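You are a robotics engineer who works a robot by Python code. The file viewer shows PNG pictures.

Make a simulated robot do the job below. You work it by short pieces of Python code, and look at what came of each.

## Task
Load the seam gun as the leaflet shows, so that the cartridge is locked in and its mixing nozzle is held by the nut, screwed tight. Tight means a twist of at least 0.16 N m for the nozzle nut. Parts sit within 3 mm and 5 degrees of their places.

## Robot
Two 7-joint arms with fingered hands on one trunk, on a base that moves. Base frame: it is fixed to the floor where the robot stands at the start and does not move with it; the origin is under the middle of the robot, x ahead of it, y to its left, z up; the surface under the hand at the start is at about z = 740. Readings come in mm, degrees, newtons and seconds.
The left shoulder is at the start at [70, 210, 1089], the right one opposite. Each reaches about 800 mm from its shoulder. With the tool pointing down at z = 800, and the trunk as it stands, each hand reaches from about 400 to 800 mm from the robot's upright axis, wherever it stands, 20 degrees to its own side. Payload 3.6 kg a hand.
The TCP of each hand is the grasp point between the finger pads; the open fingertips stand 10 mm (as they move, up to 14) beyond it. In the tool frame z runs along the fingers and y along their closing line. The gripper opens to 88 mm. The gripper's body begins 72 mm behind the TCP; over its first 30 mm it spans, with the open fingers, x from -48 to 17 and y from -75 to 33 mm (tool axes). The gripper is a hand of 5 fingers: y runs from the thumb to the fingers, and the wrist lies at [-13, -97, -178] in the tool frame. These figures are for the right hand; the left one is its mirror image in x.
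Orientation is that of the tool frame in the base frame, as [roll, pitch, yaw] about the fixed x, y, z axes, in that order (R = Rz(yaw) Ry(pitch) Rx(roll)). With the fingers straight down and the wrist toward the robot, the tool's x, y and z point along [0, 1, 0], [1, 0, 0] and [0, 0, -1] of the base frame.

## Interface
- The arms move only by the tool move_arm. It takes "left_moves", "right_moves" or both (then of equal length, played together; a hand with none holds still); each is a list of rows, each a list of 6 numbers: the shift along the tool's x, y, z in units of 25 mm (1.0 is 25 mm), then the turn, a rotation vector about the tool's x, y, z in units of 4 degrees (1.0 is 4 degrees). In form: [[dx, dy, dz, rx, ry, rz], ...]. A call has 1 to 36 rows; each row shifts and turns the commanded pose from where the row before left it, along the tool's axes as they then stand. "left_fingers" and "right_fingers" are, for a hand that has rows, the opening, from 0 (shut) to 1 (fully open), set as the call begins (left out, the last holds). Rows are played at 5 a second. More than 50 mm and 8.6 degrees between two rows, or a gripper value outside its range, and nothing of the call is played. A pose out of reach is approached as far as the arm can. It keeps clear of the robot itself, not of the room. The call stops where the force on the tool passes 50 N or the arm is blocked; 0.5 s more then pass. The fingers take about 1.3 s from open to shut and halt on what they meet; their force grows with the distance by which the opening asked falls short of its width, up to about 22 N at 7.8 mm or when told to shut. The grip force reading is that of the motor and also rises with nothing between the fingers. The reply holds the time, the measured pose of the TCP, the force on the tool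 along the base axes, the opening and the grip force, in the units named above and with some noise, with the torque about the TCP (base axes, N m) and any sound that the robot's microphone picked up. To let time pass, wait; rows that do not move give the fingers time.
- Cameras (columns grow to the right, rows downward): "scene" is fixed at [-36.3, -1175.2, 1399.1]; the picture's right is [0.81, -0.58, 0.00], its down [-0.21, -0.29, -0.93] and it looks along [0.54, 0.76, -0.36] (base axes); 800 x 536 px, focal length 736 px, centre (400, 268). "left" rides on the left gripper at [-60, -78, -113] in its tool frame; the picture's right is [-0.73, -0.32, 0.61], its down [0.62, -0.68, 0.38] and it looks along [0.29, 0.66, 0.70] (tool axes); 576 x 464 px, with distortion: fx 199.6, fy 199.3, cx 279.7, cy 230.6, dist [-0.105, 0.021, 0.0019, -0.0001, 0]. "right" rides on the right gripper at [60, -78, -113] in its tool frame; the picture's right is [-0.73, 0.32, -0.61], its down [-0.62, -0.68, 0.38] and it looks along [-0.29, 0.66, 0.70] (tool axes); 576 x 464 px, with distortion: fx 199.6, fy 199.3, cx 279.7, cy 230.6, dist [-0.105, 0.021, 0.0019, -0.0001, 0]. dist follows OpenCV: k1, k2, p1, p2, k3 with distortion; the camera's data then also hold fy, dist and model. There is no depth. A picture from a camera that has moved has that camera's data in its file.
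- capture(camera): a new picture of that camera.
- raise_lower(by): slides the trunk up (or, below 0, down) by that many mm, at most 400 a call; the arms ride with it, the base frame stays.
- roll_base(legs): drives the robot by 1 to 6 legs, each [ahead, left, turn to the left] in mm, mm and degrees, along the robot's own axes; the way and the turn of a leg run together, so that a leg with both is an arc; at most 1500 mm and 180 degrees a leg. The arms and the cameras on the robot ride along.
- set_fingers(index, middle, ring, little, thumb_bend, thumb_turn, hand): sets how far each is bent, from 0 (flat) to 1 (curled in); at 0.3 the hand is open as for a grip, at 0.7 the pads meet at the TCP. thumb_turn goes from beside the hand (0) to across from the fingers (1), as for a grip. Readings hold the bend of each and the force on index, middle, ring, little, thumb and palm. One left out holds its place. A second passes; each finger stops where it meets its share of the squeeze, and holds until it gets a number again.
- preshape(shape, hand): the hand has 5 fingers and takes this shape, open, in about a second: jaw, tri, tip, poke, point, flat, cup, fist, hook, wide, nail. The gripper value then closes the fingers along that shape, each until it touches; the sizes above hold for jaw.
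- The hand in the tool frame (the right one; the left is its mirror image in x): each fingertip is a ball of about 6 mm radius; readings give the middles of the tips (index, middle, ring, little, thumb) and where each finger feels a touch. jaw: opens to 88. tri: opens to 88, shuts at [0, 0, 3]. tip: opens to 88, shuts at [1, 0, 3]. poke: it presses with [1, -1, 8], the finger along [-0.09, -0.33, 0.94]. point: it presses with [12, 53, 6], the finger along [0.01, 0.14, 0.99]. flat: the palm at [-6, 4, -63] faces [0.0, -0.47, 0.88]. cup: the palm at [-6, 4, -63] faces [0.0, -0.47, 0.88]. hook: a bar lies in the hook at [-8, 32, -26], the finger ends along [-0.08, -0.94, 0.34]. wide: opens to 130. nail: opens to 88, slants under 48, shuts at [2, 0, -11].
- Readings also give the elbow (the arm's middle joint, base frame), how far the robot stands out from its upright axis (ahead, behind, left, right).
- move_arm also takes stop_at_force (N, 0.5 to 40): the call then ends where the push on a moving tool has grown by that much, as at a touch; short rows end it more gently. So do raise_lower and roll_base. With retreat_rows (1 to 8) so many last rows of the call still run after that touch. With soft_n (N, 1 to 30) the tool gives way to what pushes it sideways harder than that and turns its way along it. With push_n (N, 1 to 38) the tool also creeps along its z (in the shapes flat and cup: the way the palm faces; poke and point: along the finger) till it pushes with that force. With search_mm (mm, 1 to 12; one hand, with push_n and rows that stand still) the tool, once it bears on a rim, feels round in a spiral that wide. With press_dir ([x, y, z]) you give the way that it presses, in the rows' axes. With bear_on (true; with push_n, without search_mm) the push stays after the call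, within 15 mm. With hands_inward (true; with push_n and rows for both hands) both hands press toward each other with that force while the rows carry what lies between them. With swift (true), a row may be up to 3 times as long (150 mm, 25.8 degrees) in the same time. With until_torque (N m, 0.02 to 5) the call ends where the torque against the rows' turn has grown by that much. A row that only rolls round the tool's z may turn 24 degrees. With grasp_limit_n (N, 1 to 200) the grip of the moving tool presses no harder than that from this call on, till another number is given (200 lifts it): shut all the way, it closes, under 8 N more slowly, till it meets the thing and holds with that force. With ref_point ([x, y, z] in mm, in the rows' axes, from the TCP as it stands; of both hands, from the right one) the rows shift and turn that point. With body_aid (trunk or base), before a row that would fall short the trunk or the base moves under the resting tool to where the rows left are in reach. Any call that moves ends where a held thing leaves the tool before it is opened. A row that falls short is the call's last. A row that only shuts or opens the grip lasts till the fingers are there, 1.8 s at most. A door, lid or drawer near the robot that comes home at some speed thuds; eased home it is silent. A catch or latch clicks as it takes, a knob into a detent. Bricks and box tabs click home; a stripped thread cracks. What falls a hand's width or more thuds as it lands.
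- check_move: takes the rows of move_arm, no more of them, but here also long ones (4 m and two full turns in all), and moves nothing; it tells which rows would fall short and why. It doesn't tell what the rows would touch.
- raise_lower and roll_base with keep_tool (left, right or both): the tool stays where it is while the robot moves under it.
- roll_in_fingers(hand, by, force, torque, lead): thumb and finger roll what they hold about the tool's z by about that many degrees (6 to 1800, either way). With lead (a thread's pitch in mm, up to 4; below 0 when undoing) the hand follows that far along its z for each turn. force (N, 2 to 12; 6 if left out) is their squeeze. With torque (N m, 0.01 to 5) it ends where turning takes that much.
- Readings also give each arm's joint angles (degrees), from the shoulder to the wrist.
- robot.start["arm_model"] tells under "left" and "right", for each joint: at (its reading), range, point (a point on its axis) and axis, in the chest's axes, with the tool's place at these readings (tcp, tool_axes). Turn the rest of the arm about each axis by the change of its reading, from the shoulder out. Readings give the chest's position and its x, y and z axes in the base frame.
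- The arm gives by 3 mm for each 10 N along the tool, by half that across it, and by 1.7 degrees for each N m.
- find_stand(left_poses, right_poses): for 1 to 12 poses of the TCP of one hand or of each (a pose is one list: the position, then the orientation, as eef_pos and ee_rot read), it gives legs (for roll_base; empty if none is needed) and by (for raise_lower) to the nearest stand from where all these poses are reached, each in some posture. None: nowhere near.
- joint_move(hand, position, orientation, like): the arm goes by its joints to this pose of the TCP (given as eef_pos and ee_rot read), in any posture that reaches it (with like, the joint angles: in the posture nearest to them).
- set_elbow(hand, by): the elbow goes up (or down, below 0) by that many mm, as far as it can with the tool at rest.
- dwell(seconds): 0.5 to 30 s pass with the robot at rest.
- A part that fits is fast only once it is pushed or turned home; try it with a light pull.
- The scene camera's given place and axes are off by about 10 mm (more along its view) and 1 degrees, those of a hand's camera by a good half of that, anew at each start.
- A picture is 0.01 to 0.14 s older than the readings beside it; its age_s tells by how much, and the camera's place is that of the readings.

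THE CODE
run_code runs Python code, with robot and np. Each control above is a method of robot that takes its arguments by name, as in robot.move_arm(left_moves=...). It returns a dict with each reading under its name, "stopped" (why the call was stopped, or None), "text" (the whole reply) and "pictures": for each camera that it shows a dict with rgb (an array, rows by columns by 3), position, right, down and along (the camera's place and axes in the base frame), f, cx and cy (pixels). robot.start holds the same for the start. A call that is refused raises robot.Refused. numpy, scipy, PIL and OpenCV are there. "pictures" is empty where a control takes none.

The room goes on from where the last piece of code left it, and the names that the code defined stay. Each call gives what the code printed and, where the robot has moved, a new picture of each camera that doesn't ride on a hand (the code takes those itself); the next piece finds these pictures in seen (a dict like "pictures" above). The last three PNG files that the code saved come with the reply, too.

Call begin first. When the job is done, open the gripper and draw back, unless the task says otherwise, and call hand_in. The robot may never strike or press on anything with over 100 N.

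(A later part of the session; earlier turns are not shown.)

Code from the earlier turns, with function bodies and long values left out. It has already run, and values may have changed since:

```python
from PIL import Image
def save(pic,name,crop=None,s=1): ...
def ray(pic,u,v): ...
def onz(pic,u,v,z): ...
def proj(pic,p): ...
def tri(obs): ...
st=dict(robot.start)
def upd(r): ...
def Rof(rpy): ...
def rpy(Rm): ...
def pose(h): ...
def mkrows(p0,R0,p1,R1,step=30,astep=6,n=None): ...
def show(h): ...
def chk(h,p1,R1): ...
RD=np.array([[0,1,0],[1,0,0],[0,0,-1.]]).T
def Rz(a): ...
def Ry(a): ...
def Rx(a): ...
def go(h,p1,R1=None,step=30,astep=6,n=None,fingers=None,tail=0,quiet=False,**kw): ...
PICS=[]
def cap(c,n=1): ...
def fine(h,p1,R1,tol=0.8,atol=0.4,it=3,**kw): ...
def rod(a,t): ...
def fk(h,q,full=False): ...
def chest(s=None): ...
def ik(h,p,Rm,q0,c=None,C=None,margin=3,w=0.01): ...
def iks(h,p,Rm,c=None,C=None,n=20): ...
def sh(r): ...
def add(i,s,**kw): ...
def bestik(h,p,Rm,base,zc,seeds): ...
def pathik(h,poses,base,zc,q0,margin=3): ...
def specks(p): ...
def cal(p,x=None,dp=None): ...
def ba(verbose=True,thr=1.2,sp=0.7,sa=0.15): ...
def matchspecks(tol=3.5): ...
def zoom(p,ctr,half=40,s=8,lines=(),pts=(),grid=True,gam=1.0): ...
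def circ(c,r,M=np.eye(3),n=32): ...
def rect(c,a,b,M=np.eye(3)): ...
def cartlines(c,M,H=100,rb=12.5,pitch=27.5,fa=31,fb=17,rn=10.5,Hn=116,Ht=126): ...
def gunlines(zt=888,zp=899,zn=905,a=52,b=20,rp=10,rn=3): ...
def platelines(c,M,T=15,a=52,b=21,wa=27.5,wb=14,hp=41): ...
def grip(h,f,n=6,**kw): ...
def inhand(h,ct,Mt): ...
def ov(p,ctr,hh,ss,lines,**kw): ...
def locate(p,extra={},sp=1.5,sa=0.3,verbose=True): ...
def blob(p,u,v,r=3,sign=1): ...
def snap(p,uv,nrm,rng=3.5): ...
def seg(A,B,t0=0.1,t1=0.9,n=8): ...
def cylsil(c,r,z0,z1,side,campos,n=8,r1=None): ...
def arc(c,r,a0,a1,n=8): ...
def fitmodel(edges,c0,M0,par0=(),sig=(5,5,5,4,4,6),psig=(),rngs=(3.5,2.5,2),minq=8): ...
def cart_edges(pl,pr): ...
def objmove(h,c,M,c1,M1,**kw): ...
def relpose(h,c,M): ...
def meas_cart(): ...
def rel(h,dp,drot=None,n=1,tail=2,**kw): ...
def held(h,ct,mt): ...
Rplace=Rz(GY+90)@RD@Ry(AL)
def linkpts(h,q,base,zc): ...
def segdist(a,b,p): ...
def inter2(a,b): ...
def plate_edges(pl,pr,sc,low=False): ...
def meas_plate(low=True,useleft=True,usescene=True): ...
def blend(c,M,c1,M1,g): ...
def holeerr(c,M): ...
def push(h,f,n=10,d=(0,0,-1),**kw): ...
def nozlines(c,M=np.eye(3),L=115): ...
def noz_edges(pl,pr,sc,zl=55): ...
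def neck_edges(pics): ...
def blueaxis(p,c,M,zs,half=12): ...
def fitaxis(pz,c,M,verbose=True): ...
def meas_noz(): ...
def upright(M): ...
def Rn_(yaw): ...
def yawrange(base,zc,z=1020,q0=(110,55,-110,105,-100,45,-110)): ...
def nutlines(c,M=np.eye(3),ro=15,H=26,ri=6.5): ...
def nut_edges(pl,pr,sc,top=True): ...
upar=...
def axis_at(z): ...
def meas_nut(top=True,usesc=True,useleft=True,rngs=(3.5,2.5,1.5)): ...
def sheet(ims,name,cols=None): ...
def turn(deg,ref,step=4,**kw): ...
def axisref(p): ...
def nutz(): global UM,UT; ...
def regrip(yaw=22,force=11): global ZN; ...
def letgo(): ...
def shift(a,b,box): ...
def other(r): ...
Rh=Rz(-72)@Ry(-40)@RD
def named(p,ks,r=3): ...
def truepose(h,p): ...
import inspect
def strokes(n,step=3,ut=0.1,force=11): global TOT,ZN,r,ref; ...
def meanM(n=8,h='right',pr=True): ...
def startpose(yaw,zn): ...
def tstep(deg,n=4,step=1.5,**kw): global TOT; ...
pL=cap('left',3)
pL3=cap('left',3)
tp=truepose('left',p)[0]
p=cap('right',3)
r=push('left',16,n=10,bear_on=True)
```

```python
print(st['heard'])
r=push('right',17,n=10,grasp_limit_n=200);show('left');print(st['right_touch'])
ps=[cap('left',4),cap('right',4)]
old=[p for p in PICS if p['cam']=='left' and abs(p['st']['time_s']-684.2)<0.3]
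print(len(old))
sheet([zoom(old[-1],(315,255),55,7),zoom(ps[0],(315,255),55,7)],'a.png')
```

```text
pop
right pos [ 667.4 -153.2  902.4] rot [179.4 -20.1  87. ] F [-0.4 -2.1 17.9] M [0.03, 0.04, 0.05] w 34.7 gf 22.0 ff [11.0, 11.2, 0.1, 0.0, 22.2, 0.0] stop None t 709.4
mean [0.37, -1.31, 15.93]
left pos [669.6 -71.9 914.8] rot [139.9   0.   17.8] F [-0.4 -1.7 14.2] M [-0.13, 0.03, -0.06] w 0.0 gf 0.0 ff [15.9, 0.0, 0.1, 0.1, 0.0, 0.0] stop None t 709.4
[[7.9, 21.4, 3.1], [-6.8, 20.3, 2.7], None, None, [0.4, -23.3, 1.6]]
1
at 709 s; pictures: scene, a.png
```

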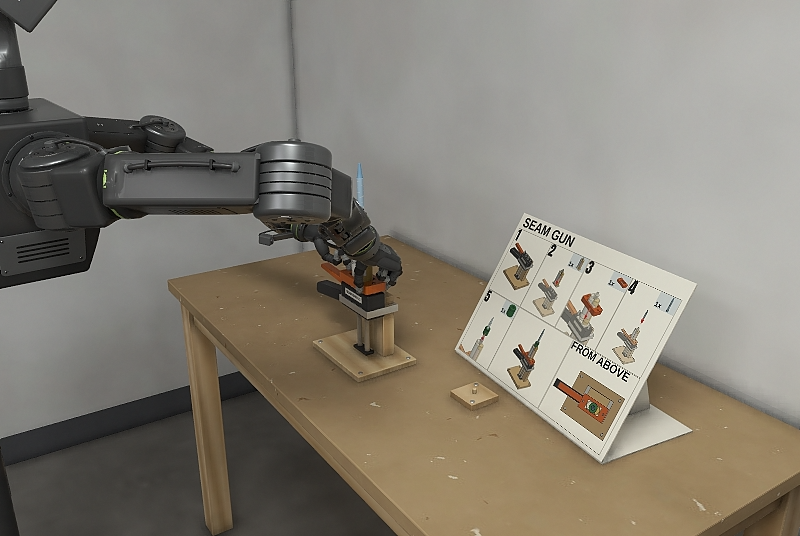

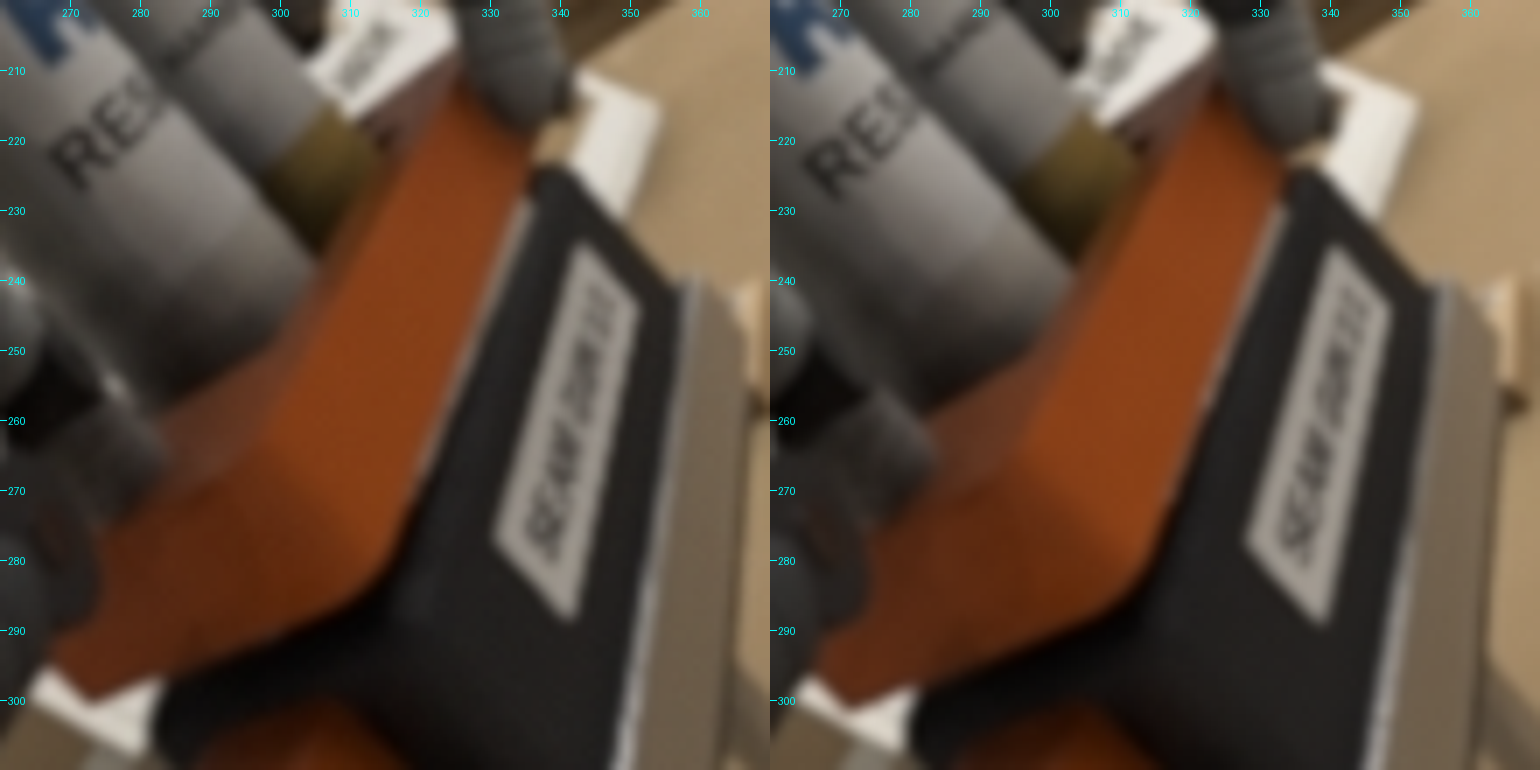

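```python
last=None
for i,p in enumerate(PICS):
    s=p['st'];t=s['time_s']
    key=(t,)
    if key==last: continue
    last=key
    rp=np.array(s['right_eef_pos']);lp=np.array(s['left_eef_pos'])
    near=np.linalg.norm(rp-[668,-149,906])<12 or (np.linalg.norm(lp-[670,-75,915])<22 and (t<450 or t>680))
    if near or 415<t<447: print(i,t,s.get('heard'),'R',rp,np.array(s['right_wrist_force']),s['right_width'],'L',lp,np.array(s['left_wrist_force']),s['left_shape'])
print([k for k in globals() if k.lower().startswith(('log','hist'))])
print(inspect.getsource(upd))
```

```text
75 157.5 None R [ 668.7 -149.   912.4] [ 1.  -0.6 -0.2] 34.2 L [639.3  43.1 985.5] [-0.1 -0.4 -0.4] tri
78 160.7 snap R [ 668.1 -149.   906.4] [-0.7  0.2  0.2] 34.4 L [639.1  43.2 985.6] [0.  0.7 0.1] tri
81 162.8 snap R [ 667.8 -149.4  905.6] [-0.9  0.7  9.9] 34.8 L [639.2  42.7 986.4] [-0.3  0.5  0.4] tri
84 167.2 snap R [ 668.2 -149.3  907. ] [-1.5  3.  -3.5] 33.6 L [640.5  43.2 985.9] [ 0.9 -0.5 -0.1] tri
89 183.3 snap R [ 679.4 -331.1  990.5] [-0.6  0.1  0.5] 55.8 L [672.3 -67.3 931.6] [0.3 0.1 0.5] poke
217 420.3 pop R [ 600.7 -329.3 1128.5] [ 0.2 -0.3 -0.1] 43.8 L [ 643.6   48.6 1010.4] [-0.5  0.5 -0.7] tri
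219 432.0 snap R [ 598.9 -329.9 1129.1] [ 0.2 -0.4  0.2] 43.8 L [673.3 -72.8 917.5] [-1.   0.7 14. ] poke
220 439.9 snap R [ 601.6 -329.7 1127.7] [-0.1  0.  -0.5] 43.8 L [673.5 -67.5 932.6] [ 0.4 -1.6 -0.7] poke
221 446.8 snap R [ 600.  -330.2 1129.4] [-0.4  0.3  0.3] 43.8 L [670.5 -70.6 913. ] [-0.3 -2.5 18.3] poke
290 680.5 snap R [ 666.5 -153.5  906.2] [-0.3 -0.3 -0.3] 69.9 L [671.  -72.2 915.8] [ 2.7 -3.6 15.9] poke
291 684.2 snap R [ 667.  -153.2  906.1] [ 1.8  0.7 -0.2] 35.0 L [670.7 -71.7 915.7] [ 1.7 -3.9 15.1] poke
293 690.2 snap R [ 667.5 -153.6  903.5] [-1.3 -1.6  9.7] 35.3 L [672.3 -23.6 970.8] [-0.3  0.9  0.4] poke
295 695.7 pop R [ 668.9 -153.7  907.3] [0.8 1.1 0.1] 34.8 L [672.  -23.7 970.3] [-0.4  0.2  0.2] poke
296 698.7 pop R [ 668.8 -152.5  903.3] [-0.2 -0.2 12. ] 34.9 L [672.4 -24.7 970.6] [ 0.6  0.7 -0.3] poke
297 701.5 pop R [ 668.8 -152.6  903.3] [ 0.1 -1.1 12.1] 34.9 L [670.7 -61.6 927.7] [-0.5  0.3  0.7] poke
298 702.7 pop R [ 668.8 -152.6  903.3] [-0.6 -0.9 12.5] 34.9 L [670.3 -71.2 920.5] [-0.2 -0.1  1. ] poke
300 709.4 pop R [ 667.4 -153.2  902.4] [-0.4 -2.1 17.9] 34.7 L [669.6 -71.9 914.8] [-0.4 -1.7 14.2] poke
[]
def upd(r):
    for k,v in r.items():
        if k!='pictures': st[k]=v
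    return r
at 709 s; pictures: none, as the robot has not moved
```

```python
_cap0=robot.capture
def cap(c,n=1):
    rs=[robot.capture(camera=c) for i in range(n)]
    for q in rs:
        if 'heard' in q['text']: print('   >> (capture)',[l for l in q['text'].split('\n') if 'heard' in l])
    ps=[q['pictures'][c] for q in rs]
    p=dict(ps[0]); p['rgb']=np.mean([q['rgb'].astype(float) for q in ps],0).round().astype(np.uint8)
    for k in ['position','right','down','along']: p[k]=np.mean([q[k] for q in ps],0)
    p['cam']=c; p['st']=dict(st); PICS.append(p); p['id']=len(PICS)-1
    return p
r=push('right',3,n=10)
r=upd(robot.move_arm(right_moves=[[0]*6]*6,right_fingers=0.72));show('right');other(r)
r=upd(robot.dwell(seconds=2));other(r);show('left')
```

```text
right pos [ 667.4 -153.6  904.9] rot [179.7 -19.8  86.9] F [ 2.2 -0.7  2.5] M [0.04, 0.01, 0.02] w 33.9 gf 21.4 ff [11.3, 12.4, 0.1, 0.0, 21.9, 0.0] stop None t 711.7
mean [0.92, -0.66, 5.54]
right pos [ 667.7 -153.7  900.8] rot [179.9 -19.9  86.7] F [ 0.1 -0.7 -0.2] M [0.0, -0.02, 0.01] w 62.5 gf 0.0 ff [0.1, 0.0, 0.1, 0.0, 0.0, 0.1] stop None t 714.7
left pos [669.3 -71.9 914.4] rot [139.8   0.1  17.8] F [-2.1 -0.4 15.1] M [-0.13, 0.06, 0.0] w 0.0 gf 0.1 ff [16.9, 0.0, 0.0, 0.0, 0.0, 0.1] stop None t 716.7
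at 717 s; pictures: scene
```

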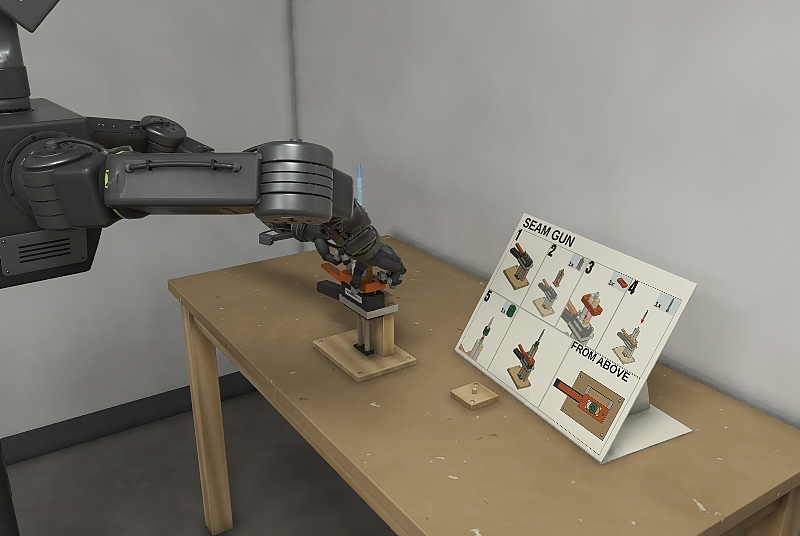

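```python
pa=cap('left',4)
r=go('right',[667.5,-151,906],Rplace,n=2,tail=2);other(r)
p=cap('right',3);locate(p,named(p,['A'],3),verbose=False);tp=truepose('right',p)[0];print(tp)
r=rel('left',[0,3,10],n=2,tail=1);other(r)
r=rel('left',[0,30,35],n=4,tail=2);other(r)
pb=cap('left',4);pr=cap('right',4)
sheet([zoom(pa,(315,255),55,7),zoom(pb,(340,262),55,7),zoom(pr,(225,255),75,5)],'a.png')
```

```text
right pos [ 668.  -151.1  907.3] rot [179.9 -19.9  86.7] F [-0.5  0.6 -0.5] M [-0.02, -0.01, 0.01] w 62.5 gf 0.1 ff [0.1, 0.0, 0.1, 0.0, 0.0, 0.0] stop None t 718.1
[ 667.7 -150.9  907.8]
left pos [671.1 -70.8 916.9] rot [140.1  -0.2  18. ] F [ 3.6 -3.2  1.7] M [-0.02, -0.07, 0.01] w 0.0 gf 0.0 ff [6.2, 0.0, 0.1, 0.0, 0.0, 0.0] stop None t 719.0
left pos [670.5 -39.1 952.5] rot [140.1  -0.2  17.9] F [ 0.  -1.  -0.2] M [-0.01, -0.01, 0.01] w 0.0 gf 0.1 ff [0.0, 0.0, 0.0, 0.1, 0.1, 0.0] stop None t 720.3
at 720 s; pictures: scene, a.png
```

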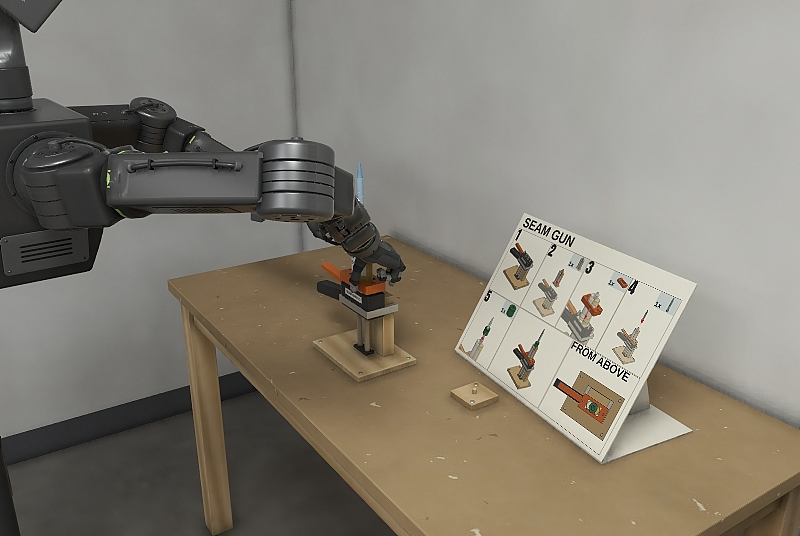

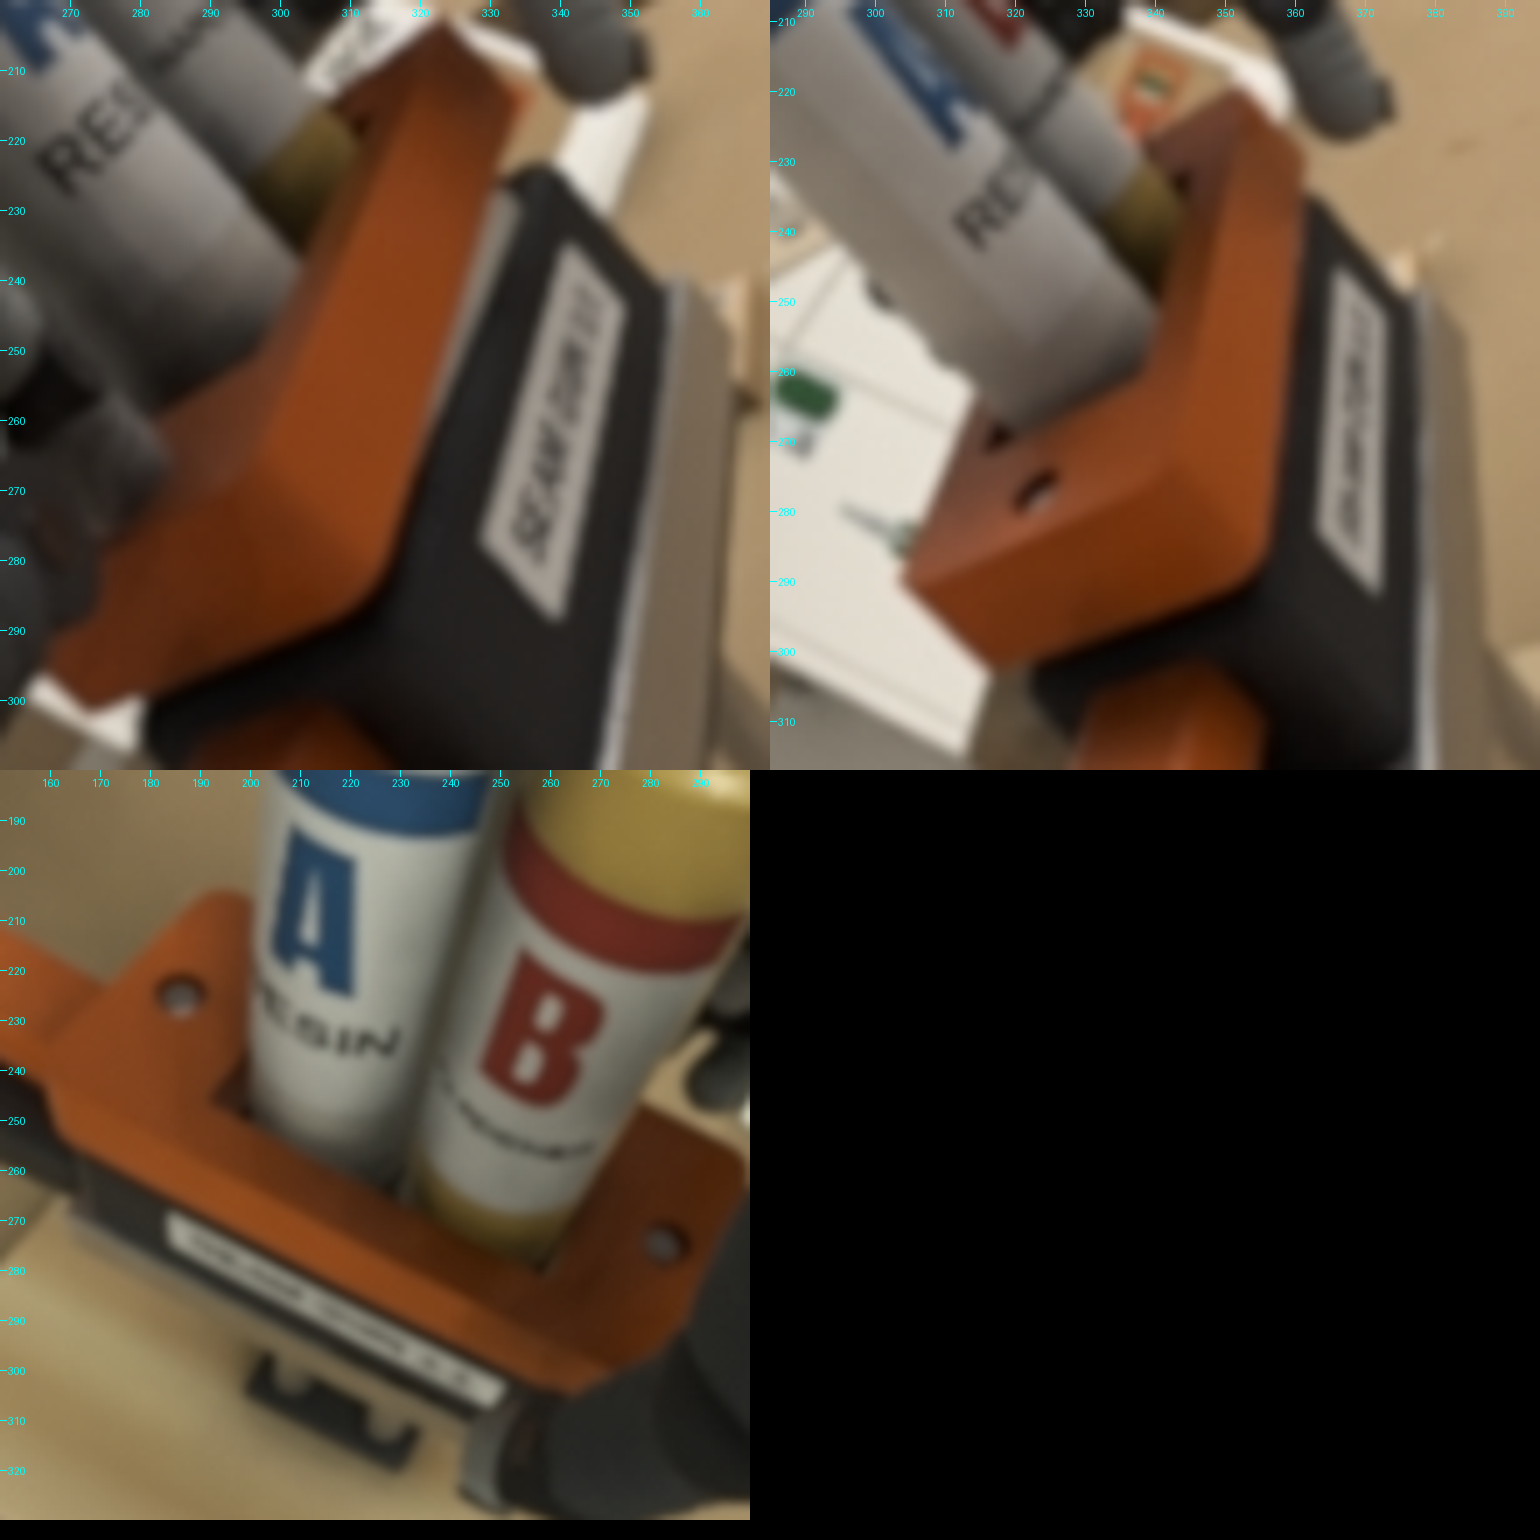

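```python
r=rel('right',[0,0.5,-1.2],n=1,tail=1)
r=upd(robot.move_arm(right_moves=[[0]*6]*8,right_fingers=0.0,grasp_limit_n=18));show('right');other(r);print(st['right_touch'])
r=push('right',6,n=10)
```

```text
right pos [ 669.5 -150.4  907. ] rot [179.9 -19.9  86.8] F [ 0.3  0.3 -0.8] M [0.0, -0.01, 0.0] w 62.5 gf 0.0 ff [0.0, 0.1, 0.0, 0.1, 0.0, 0.1] stop None t 721.3
right pos [ 668.5 -150.2  906.5] rot [179.9 -19.9  86.8] F [ 0.   0.3 -0.8] M [0.0, 0.0, -0.03] w 34.8 gf 17.9 ff [9.3, 9.4, 0.1, 0.0, 18.1, 0.0] stop None t 724.1
[[7.4, 21.1, 2.9], [-8.3, 20.9, 3.0], None, None, [-0.3, -23.2, 3.0]]
right pos [ 666.8 -150.6  905.3] rot [179.7 -20.   86.9] F [0.6 1.3 5.4] M [0.03, -0.02, 0.03] w 34.8 gf 18.1 ff [9.6, 9.8, 0.1, 0.1, 18.4, 0.0] stop None t 726.3
mean [0.71, 0.69, 5.19]
   >> ['heard: snap']
at 726 s; pictures: scene
```

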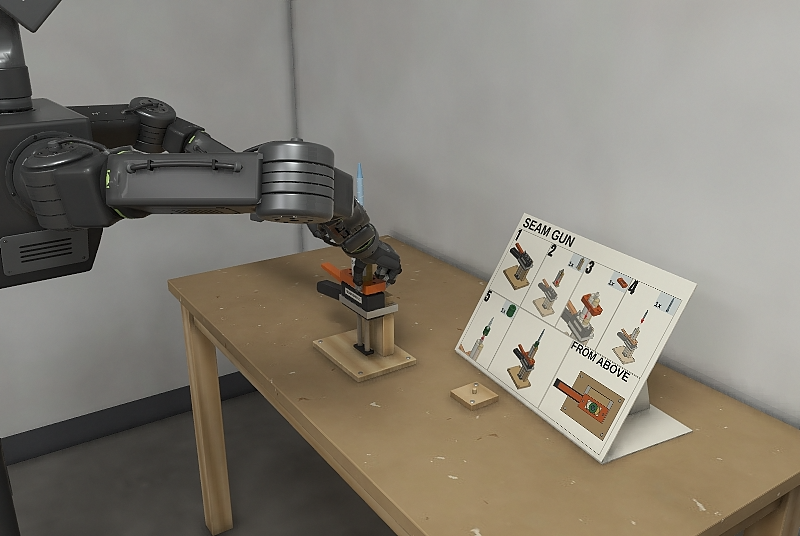

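```python
r=upd(robot.move_arm(right_moves=[[0]*6]*6,right_fingers=0.75));show('right');other(r)
r=go('left',[671,-62,928],Rh,step=15,tail=2,stop_at_force=4);other(r)
r=go('left',[670.8,-69.5,920],Rh,step=5,tail=2,stop_at_force=4);other(r)
r=push('left',10,n=14)
pc=cap('left',4)
sheet([zoom(pa,(315,255),55,7),zoom(pc,(315,255),55,7)],'a.png')
```

```text
right pos [ 667.1 -150.6  905.5] rot [179.7 -20.   86.9] F [-0.1 -0.4  0. ] M [0.0, 0.01, 0.03] w 68.3 gf 0.0 ff [0.0, 0.0, 0.0, 0.0, 0.0, 0.0] stop None t 729.1
left pos [670.5 -63.9 927.1] rot [139.9   0.2  17.8] F [-0.7 -0.9 -0.7] M [0.01, 0.0, -0.04] w 0.0 gf 0.1 ff [0.0, 0.0, 0.0, 0.0, 0.0, 0.1] stop None t 731.1
left pos [672.2 -68.5 920.6] rot [140.4  -0.1  18.3] F [-0.4  0.5  0.2] M [0.02, 0.03, 0.03] w 0.0 gf 0.0 ff [0.1, 0.0, 0.0, 0.0, 0.1, 0.0] stop None t 732.1
left pos [670.1 -70.7 912.6] rot [139.9  -0.2  18.3] F [ 0.6 -3.1 11.2] M [-0.06, -0.01, 0.0] w 0.0 gf 0.0 ff [13.1, 0.1, 0.1, 0.1, 0.1, 0.1] stop None t 735.1
mean [-0.09, -0.94, 8.1]
at 735 s; pictures: scene, a.png
```

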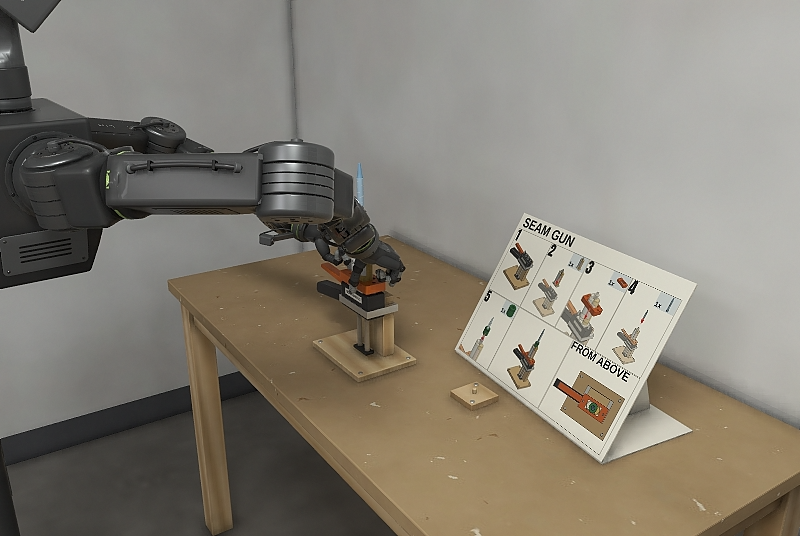

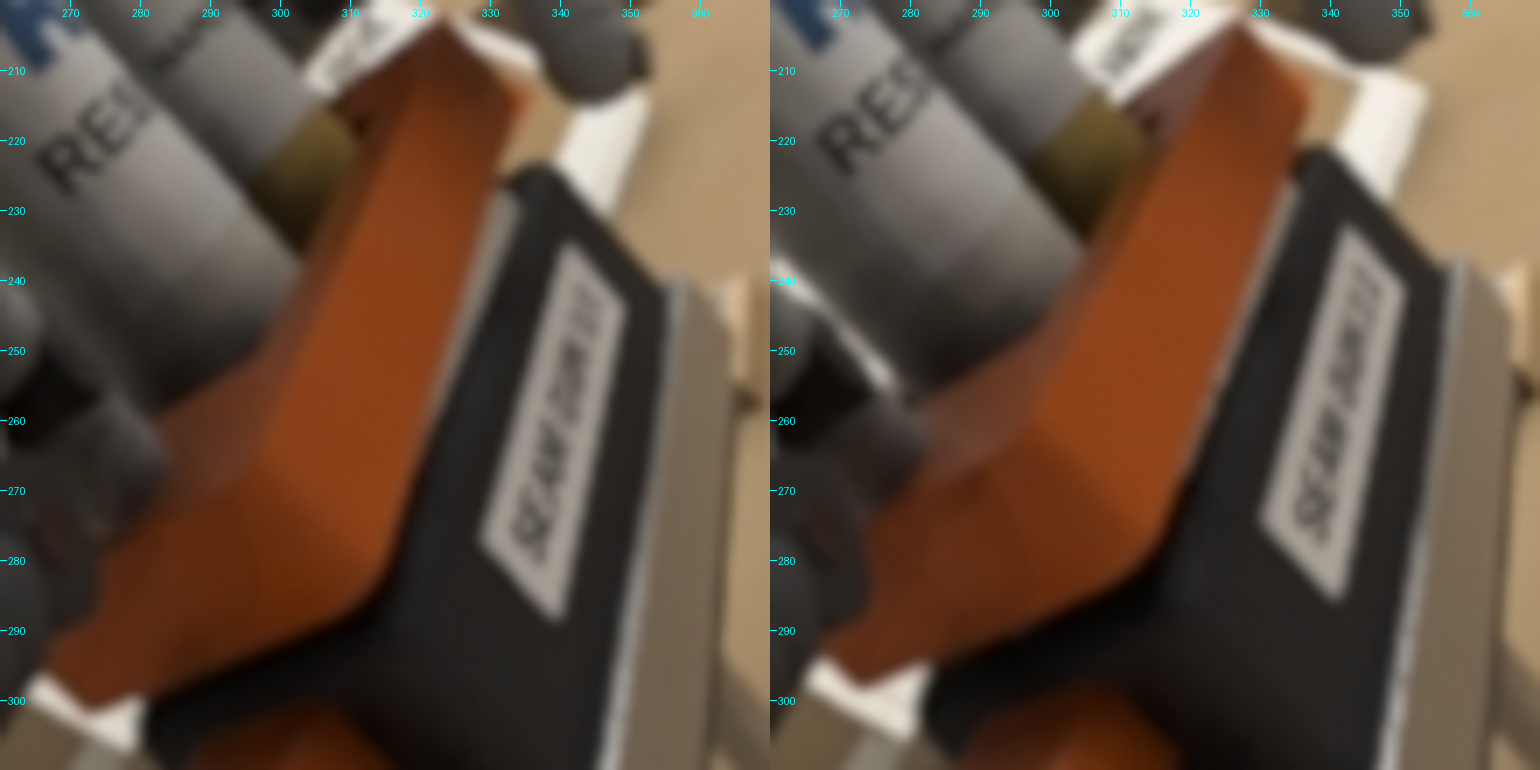

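```python
r=rel('left',[0,1,8],n=3,tail=1);other(r)
r=rel('left',[0,12,14],n=2,tail=0);other(r)
r=rel('left',[-10,60,60],n=4,tail=2);other(r)
r=rel('right',[-1.5,-30,6],n=3,tail=0,stop_at_force=4);other(r)
r=go('right',[655,-250,990],Rplace,step=20,tail=2);other(r)
print(st['heard'])
ps=[cap('left',5),cap('right',5),cap('scene',5)]
locate(ps[0],named(ps[0],['A','B'],3),verbose=False);locate(ps[1],named(ps[1],['A','B'],3),verbose=False)
ax=np.array([[668.9,-116.7,z] for z in (889,1124)])
ln=nutlines(np.array([668.9,-116.7,997.]),np.eye(3),*upar)+[(ax,'red')]
sheet([zoom(ps[0],[668.9,-116.7,1000],130,3,ln),zoom(ps[1],[668.9,-116.7,1010],130,3,ln),zoom(ps[2],[668.9,-116.7,1000],78,5,ln)],'a.png')
```

```text
left pos [672.9 -66.6 917.3] rot [139.9  -0.1  18.2] F [-0.2  0.7  2.4] M [0.01, 0.0, 0.0] w 0.0 gf 0.2 ff [1.6, 0.0, 0.0, 0.0, 0.0, 0.0] stop None t 736.5
left pos [674.7 -56.5 930.7] rot [139.9  -0.1  18.2] F [-0.1 -0.5  0. ] M [0.04, 0.02, 0.02] w 0.0 gf 0.1 ff [0.0, 0.0, 0.1, 0.0, 0.0, 0.1] stop None t 737.5
left pos [663.2   4.4 991.3] rot [139.9  -0.1  18.2] F [ 0.2 -0.9 -0.3] M [0.01, 0.0, -0.02] w 0.0 gf 0.0 ff [0.0, 0.0, 0.0, 0.0, 0.1, 0.1] stop None t 739.3
right pos [ 667.1 -180.4  910.7] rot [179.8 -20.1  86.9] F [-0.8 -0.1  0.5] M [0.02, 0.0, -0.05] w 68.3 gf 0.0 ff [0.1, 0.1, 0.0, 0.0, 0.1, 0.0] stop None t 740.9
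right pos [ 655.7 -250.   990.6] rot [179.8 -20.1  86.9] F [-0.5  1.  -0.6] M [0.03, 0.01, 0.01] w 68.3 gf 0.0 ff [0.0, 0.0, 0.1, 0.0, 0.0, 0.1] stop None t 742.6
snap
at 743 s; pictures: scene, a.png
```

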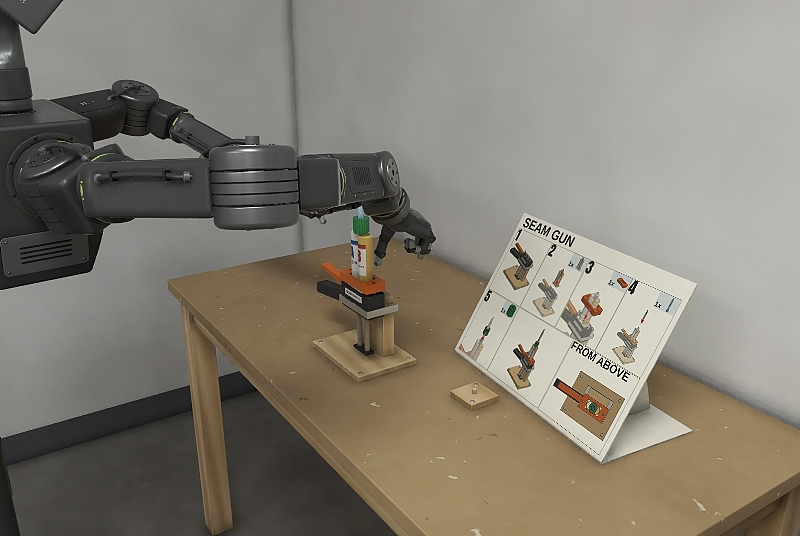

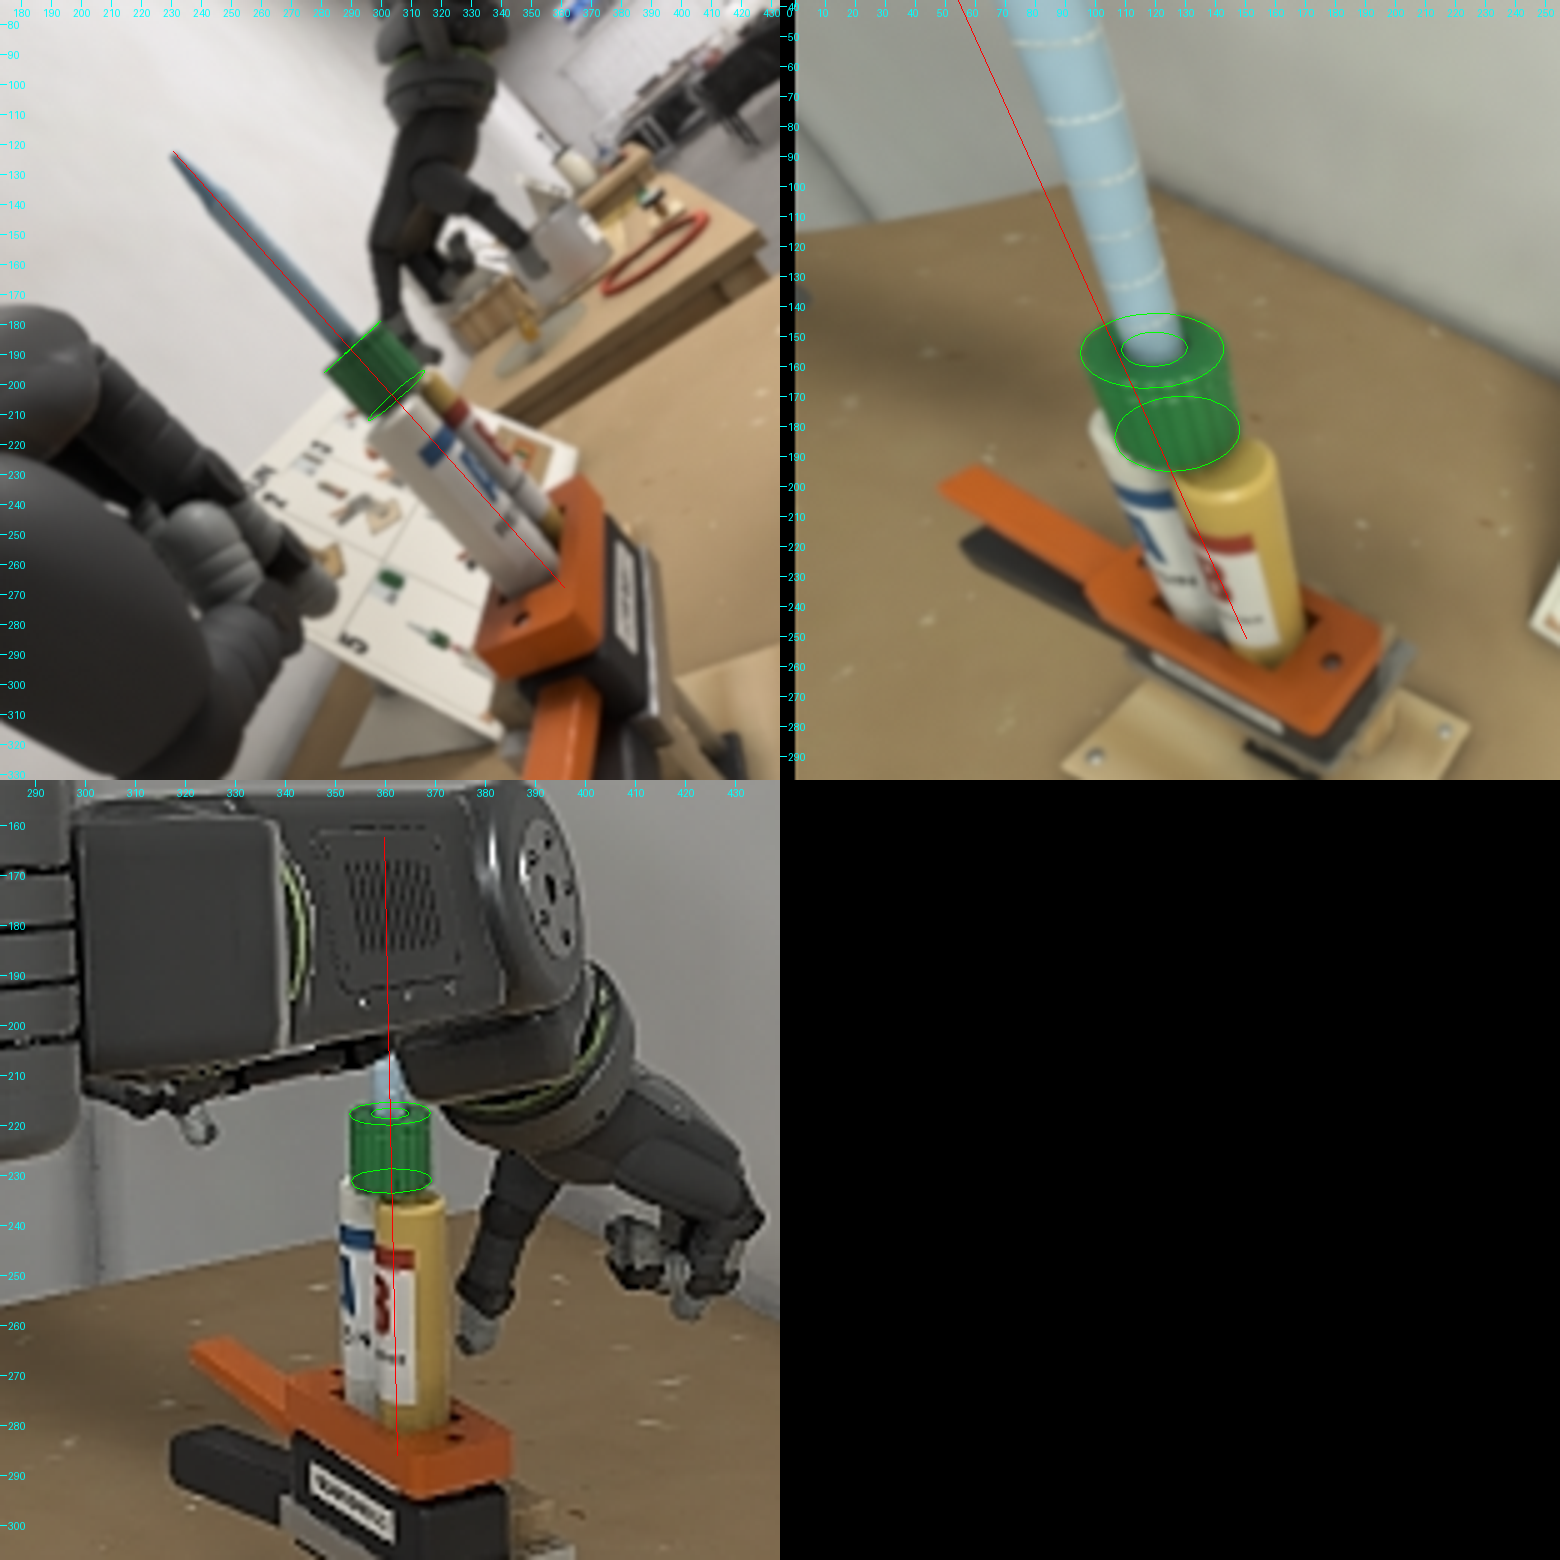

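```python
r=go('right',[560,-360,1130],RD,step=25,tail=1,fingers=1.0);other(r)
r=go('left',[600,160,1060],Rz(-20)@RD,step=25,tail=1);other(r)
r=upd(robot.preshape(shape='jaw',hand='left'));other(r)
r=upd(robot.dwell(seconds=2));other(r);show('left');show('right');print(st['heard'])
s=cap('scene',5)
s0=robot.start['pictures']['scene']['rgb'] if 'scene' in robot.start.get('pictures',{}) else PICS[0]['rgb']
a=Image.fromarray(s0).crop((150,150,750,480));b=Image.fromarray(s['rgb']).crop((150,150,750,480))
sheet([a,b,zoom(s,(362,245),(70,90),4),zoom(s,(545,395),(90,65),4)],'a.png',2)
```

```text
right pos [ 559.2 -358.1 1131.4] rot [-179.6    0.    90.1] F [ 0.4 -0.8 -0.2] M [0.0, 0.01, -0.03] w 82.5 gf 0.1 ff [0.1, 0.0, 0.0, 0.0, 0.1, 0.0] stop None t 745.0
left pos [ 599.2  158.6 1061.6] rot [-179.9   -0.1   70.1] F [-0.1  0.7 -0.2] M [0.0, -0.03, 0.0] w 0.0 gf 0.2 ff [0.0, 0.0, 0.0, 0.0, 0.0, 0.0] stop None t 747.8
left pos [ 598.9  159.  1061.1] rot [-179.9   -0.2   70.1] F [-0.5 -0.2  0. ] M [-0.02, -0.01, -0.02] w 86.4 gf 0.0 ff [0.0, 0.0, 0.0, 0.1, 0.0, 0.0] stop None t 750.8
right pos [ 559.6 -357.2 1131.6] rot [-179.6    0.    90.1] F [-0.1 -0.3  0.1] M [0.01, 0.0, -0.02] w 82.5 gf 0.0 ff [0.0, 0.0, 0.0, 0.1, 0.0, 0.1] stop None t 750.8
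snap
at 751 s; pictures: scene, a.png
```

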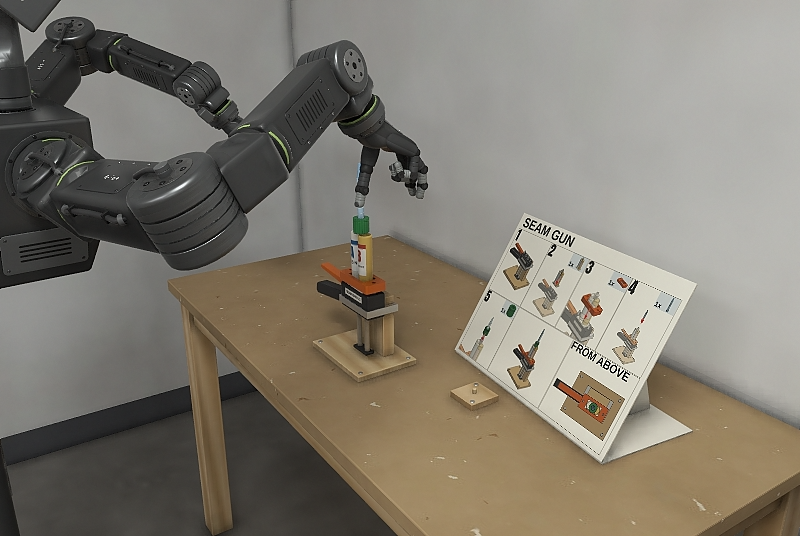

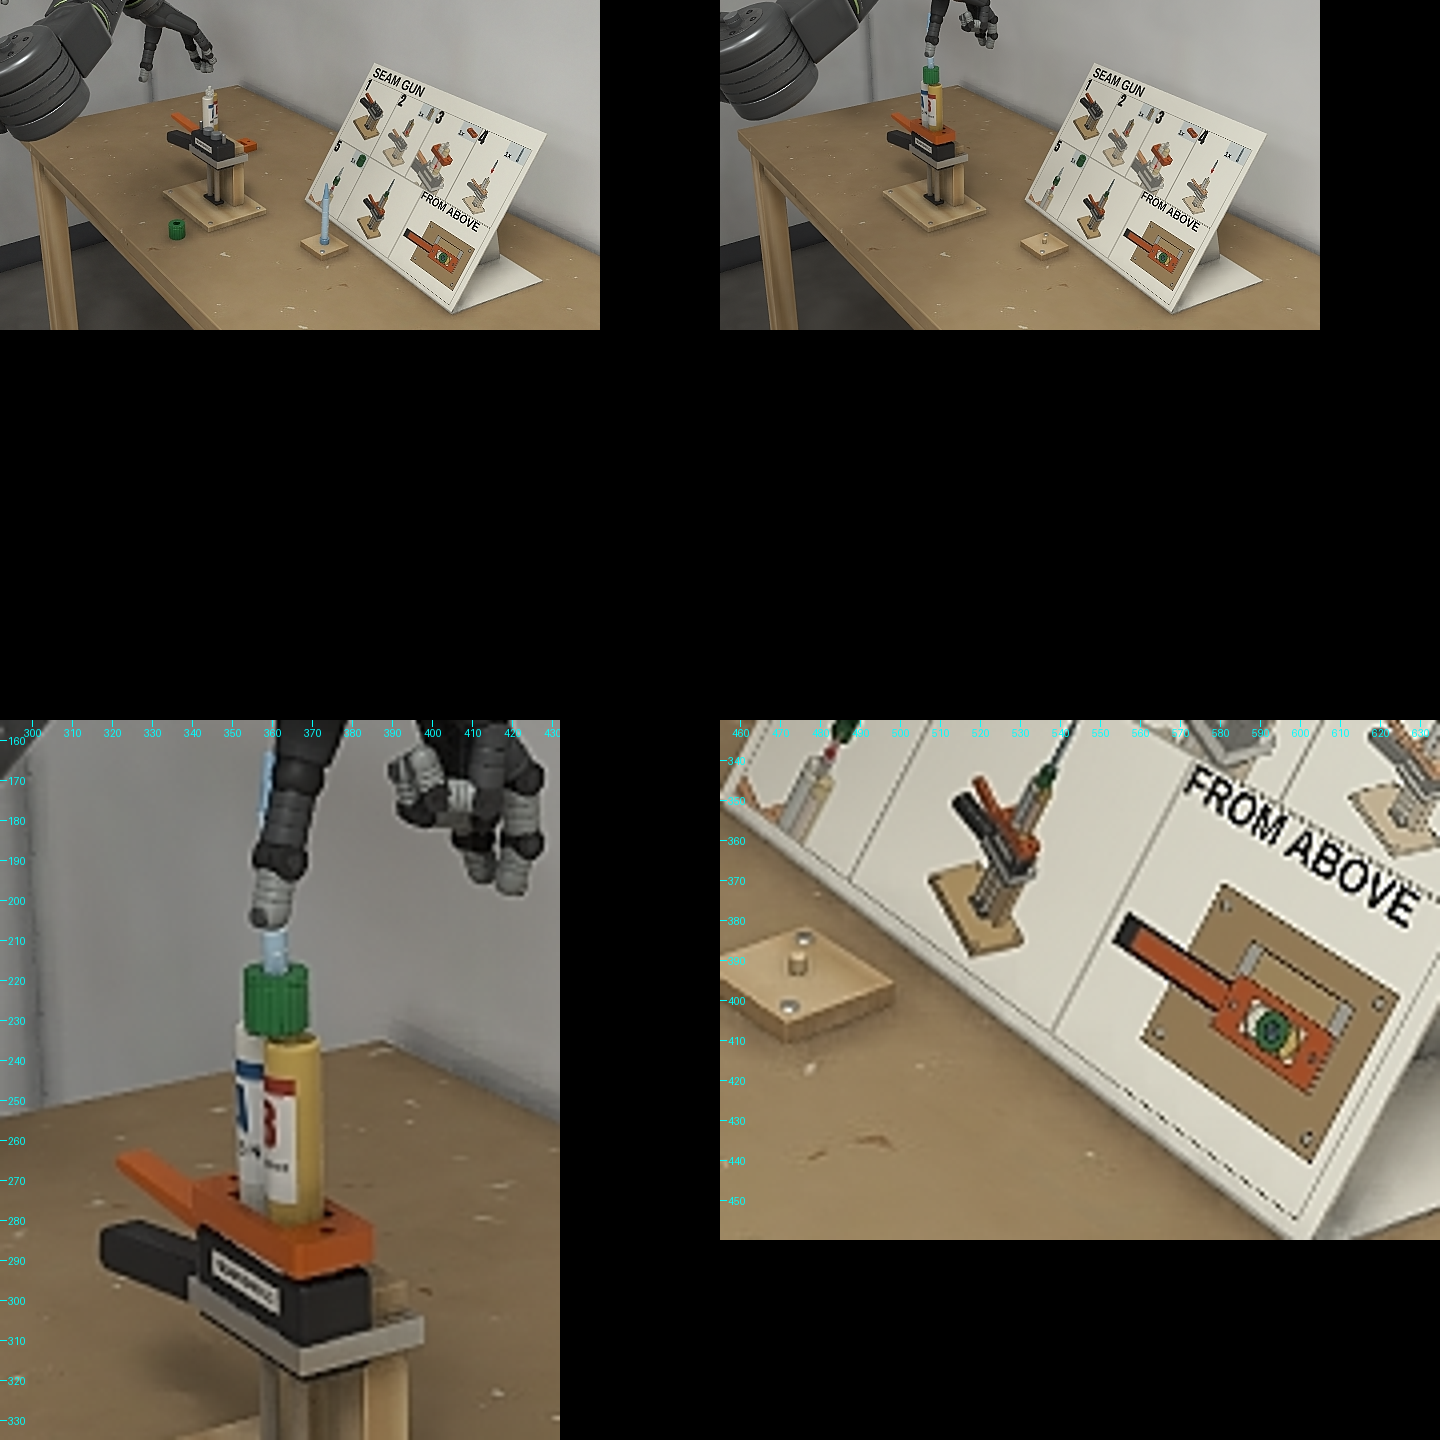

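Request:
hand_in()

```text
Handed in.
```

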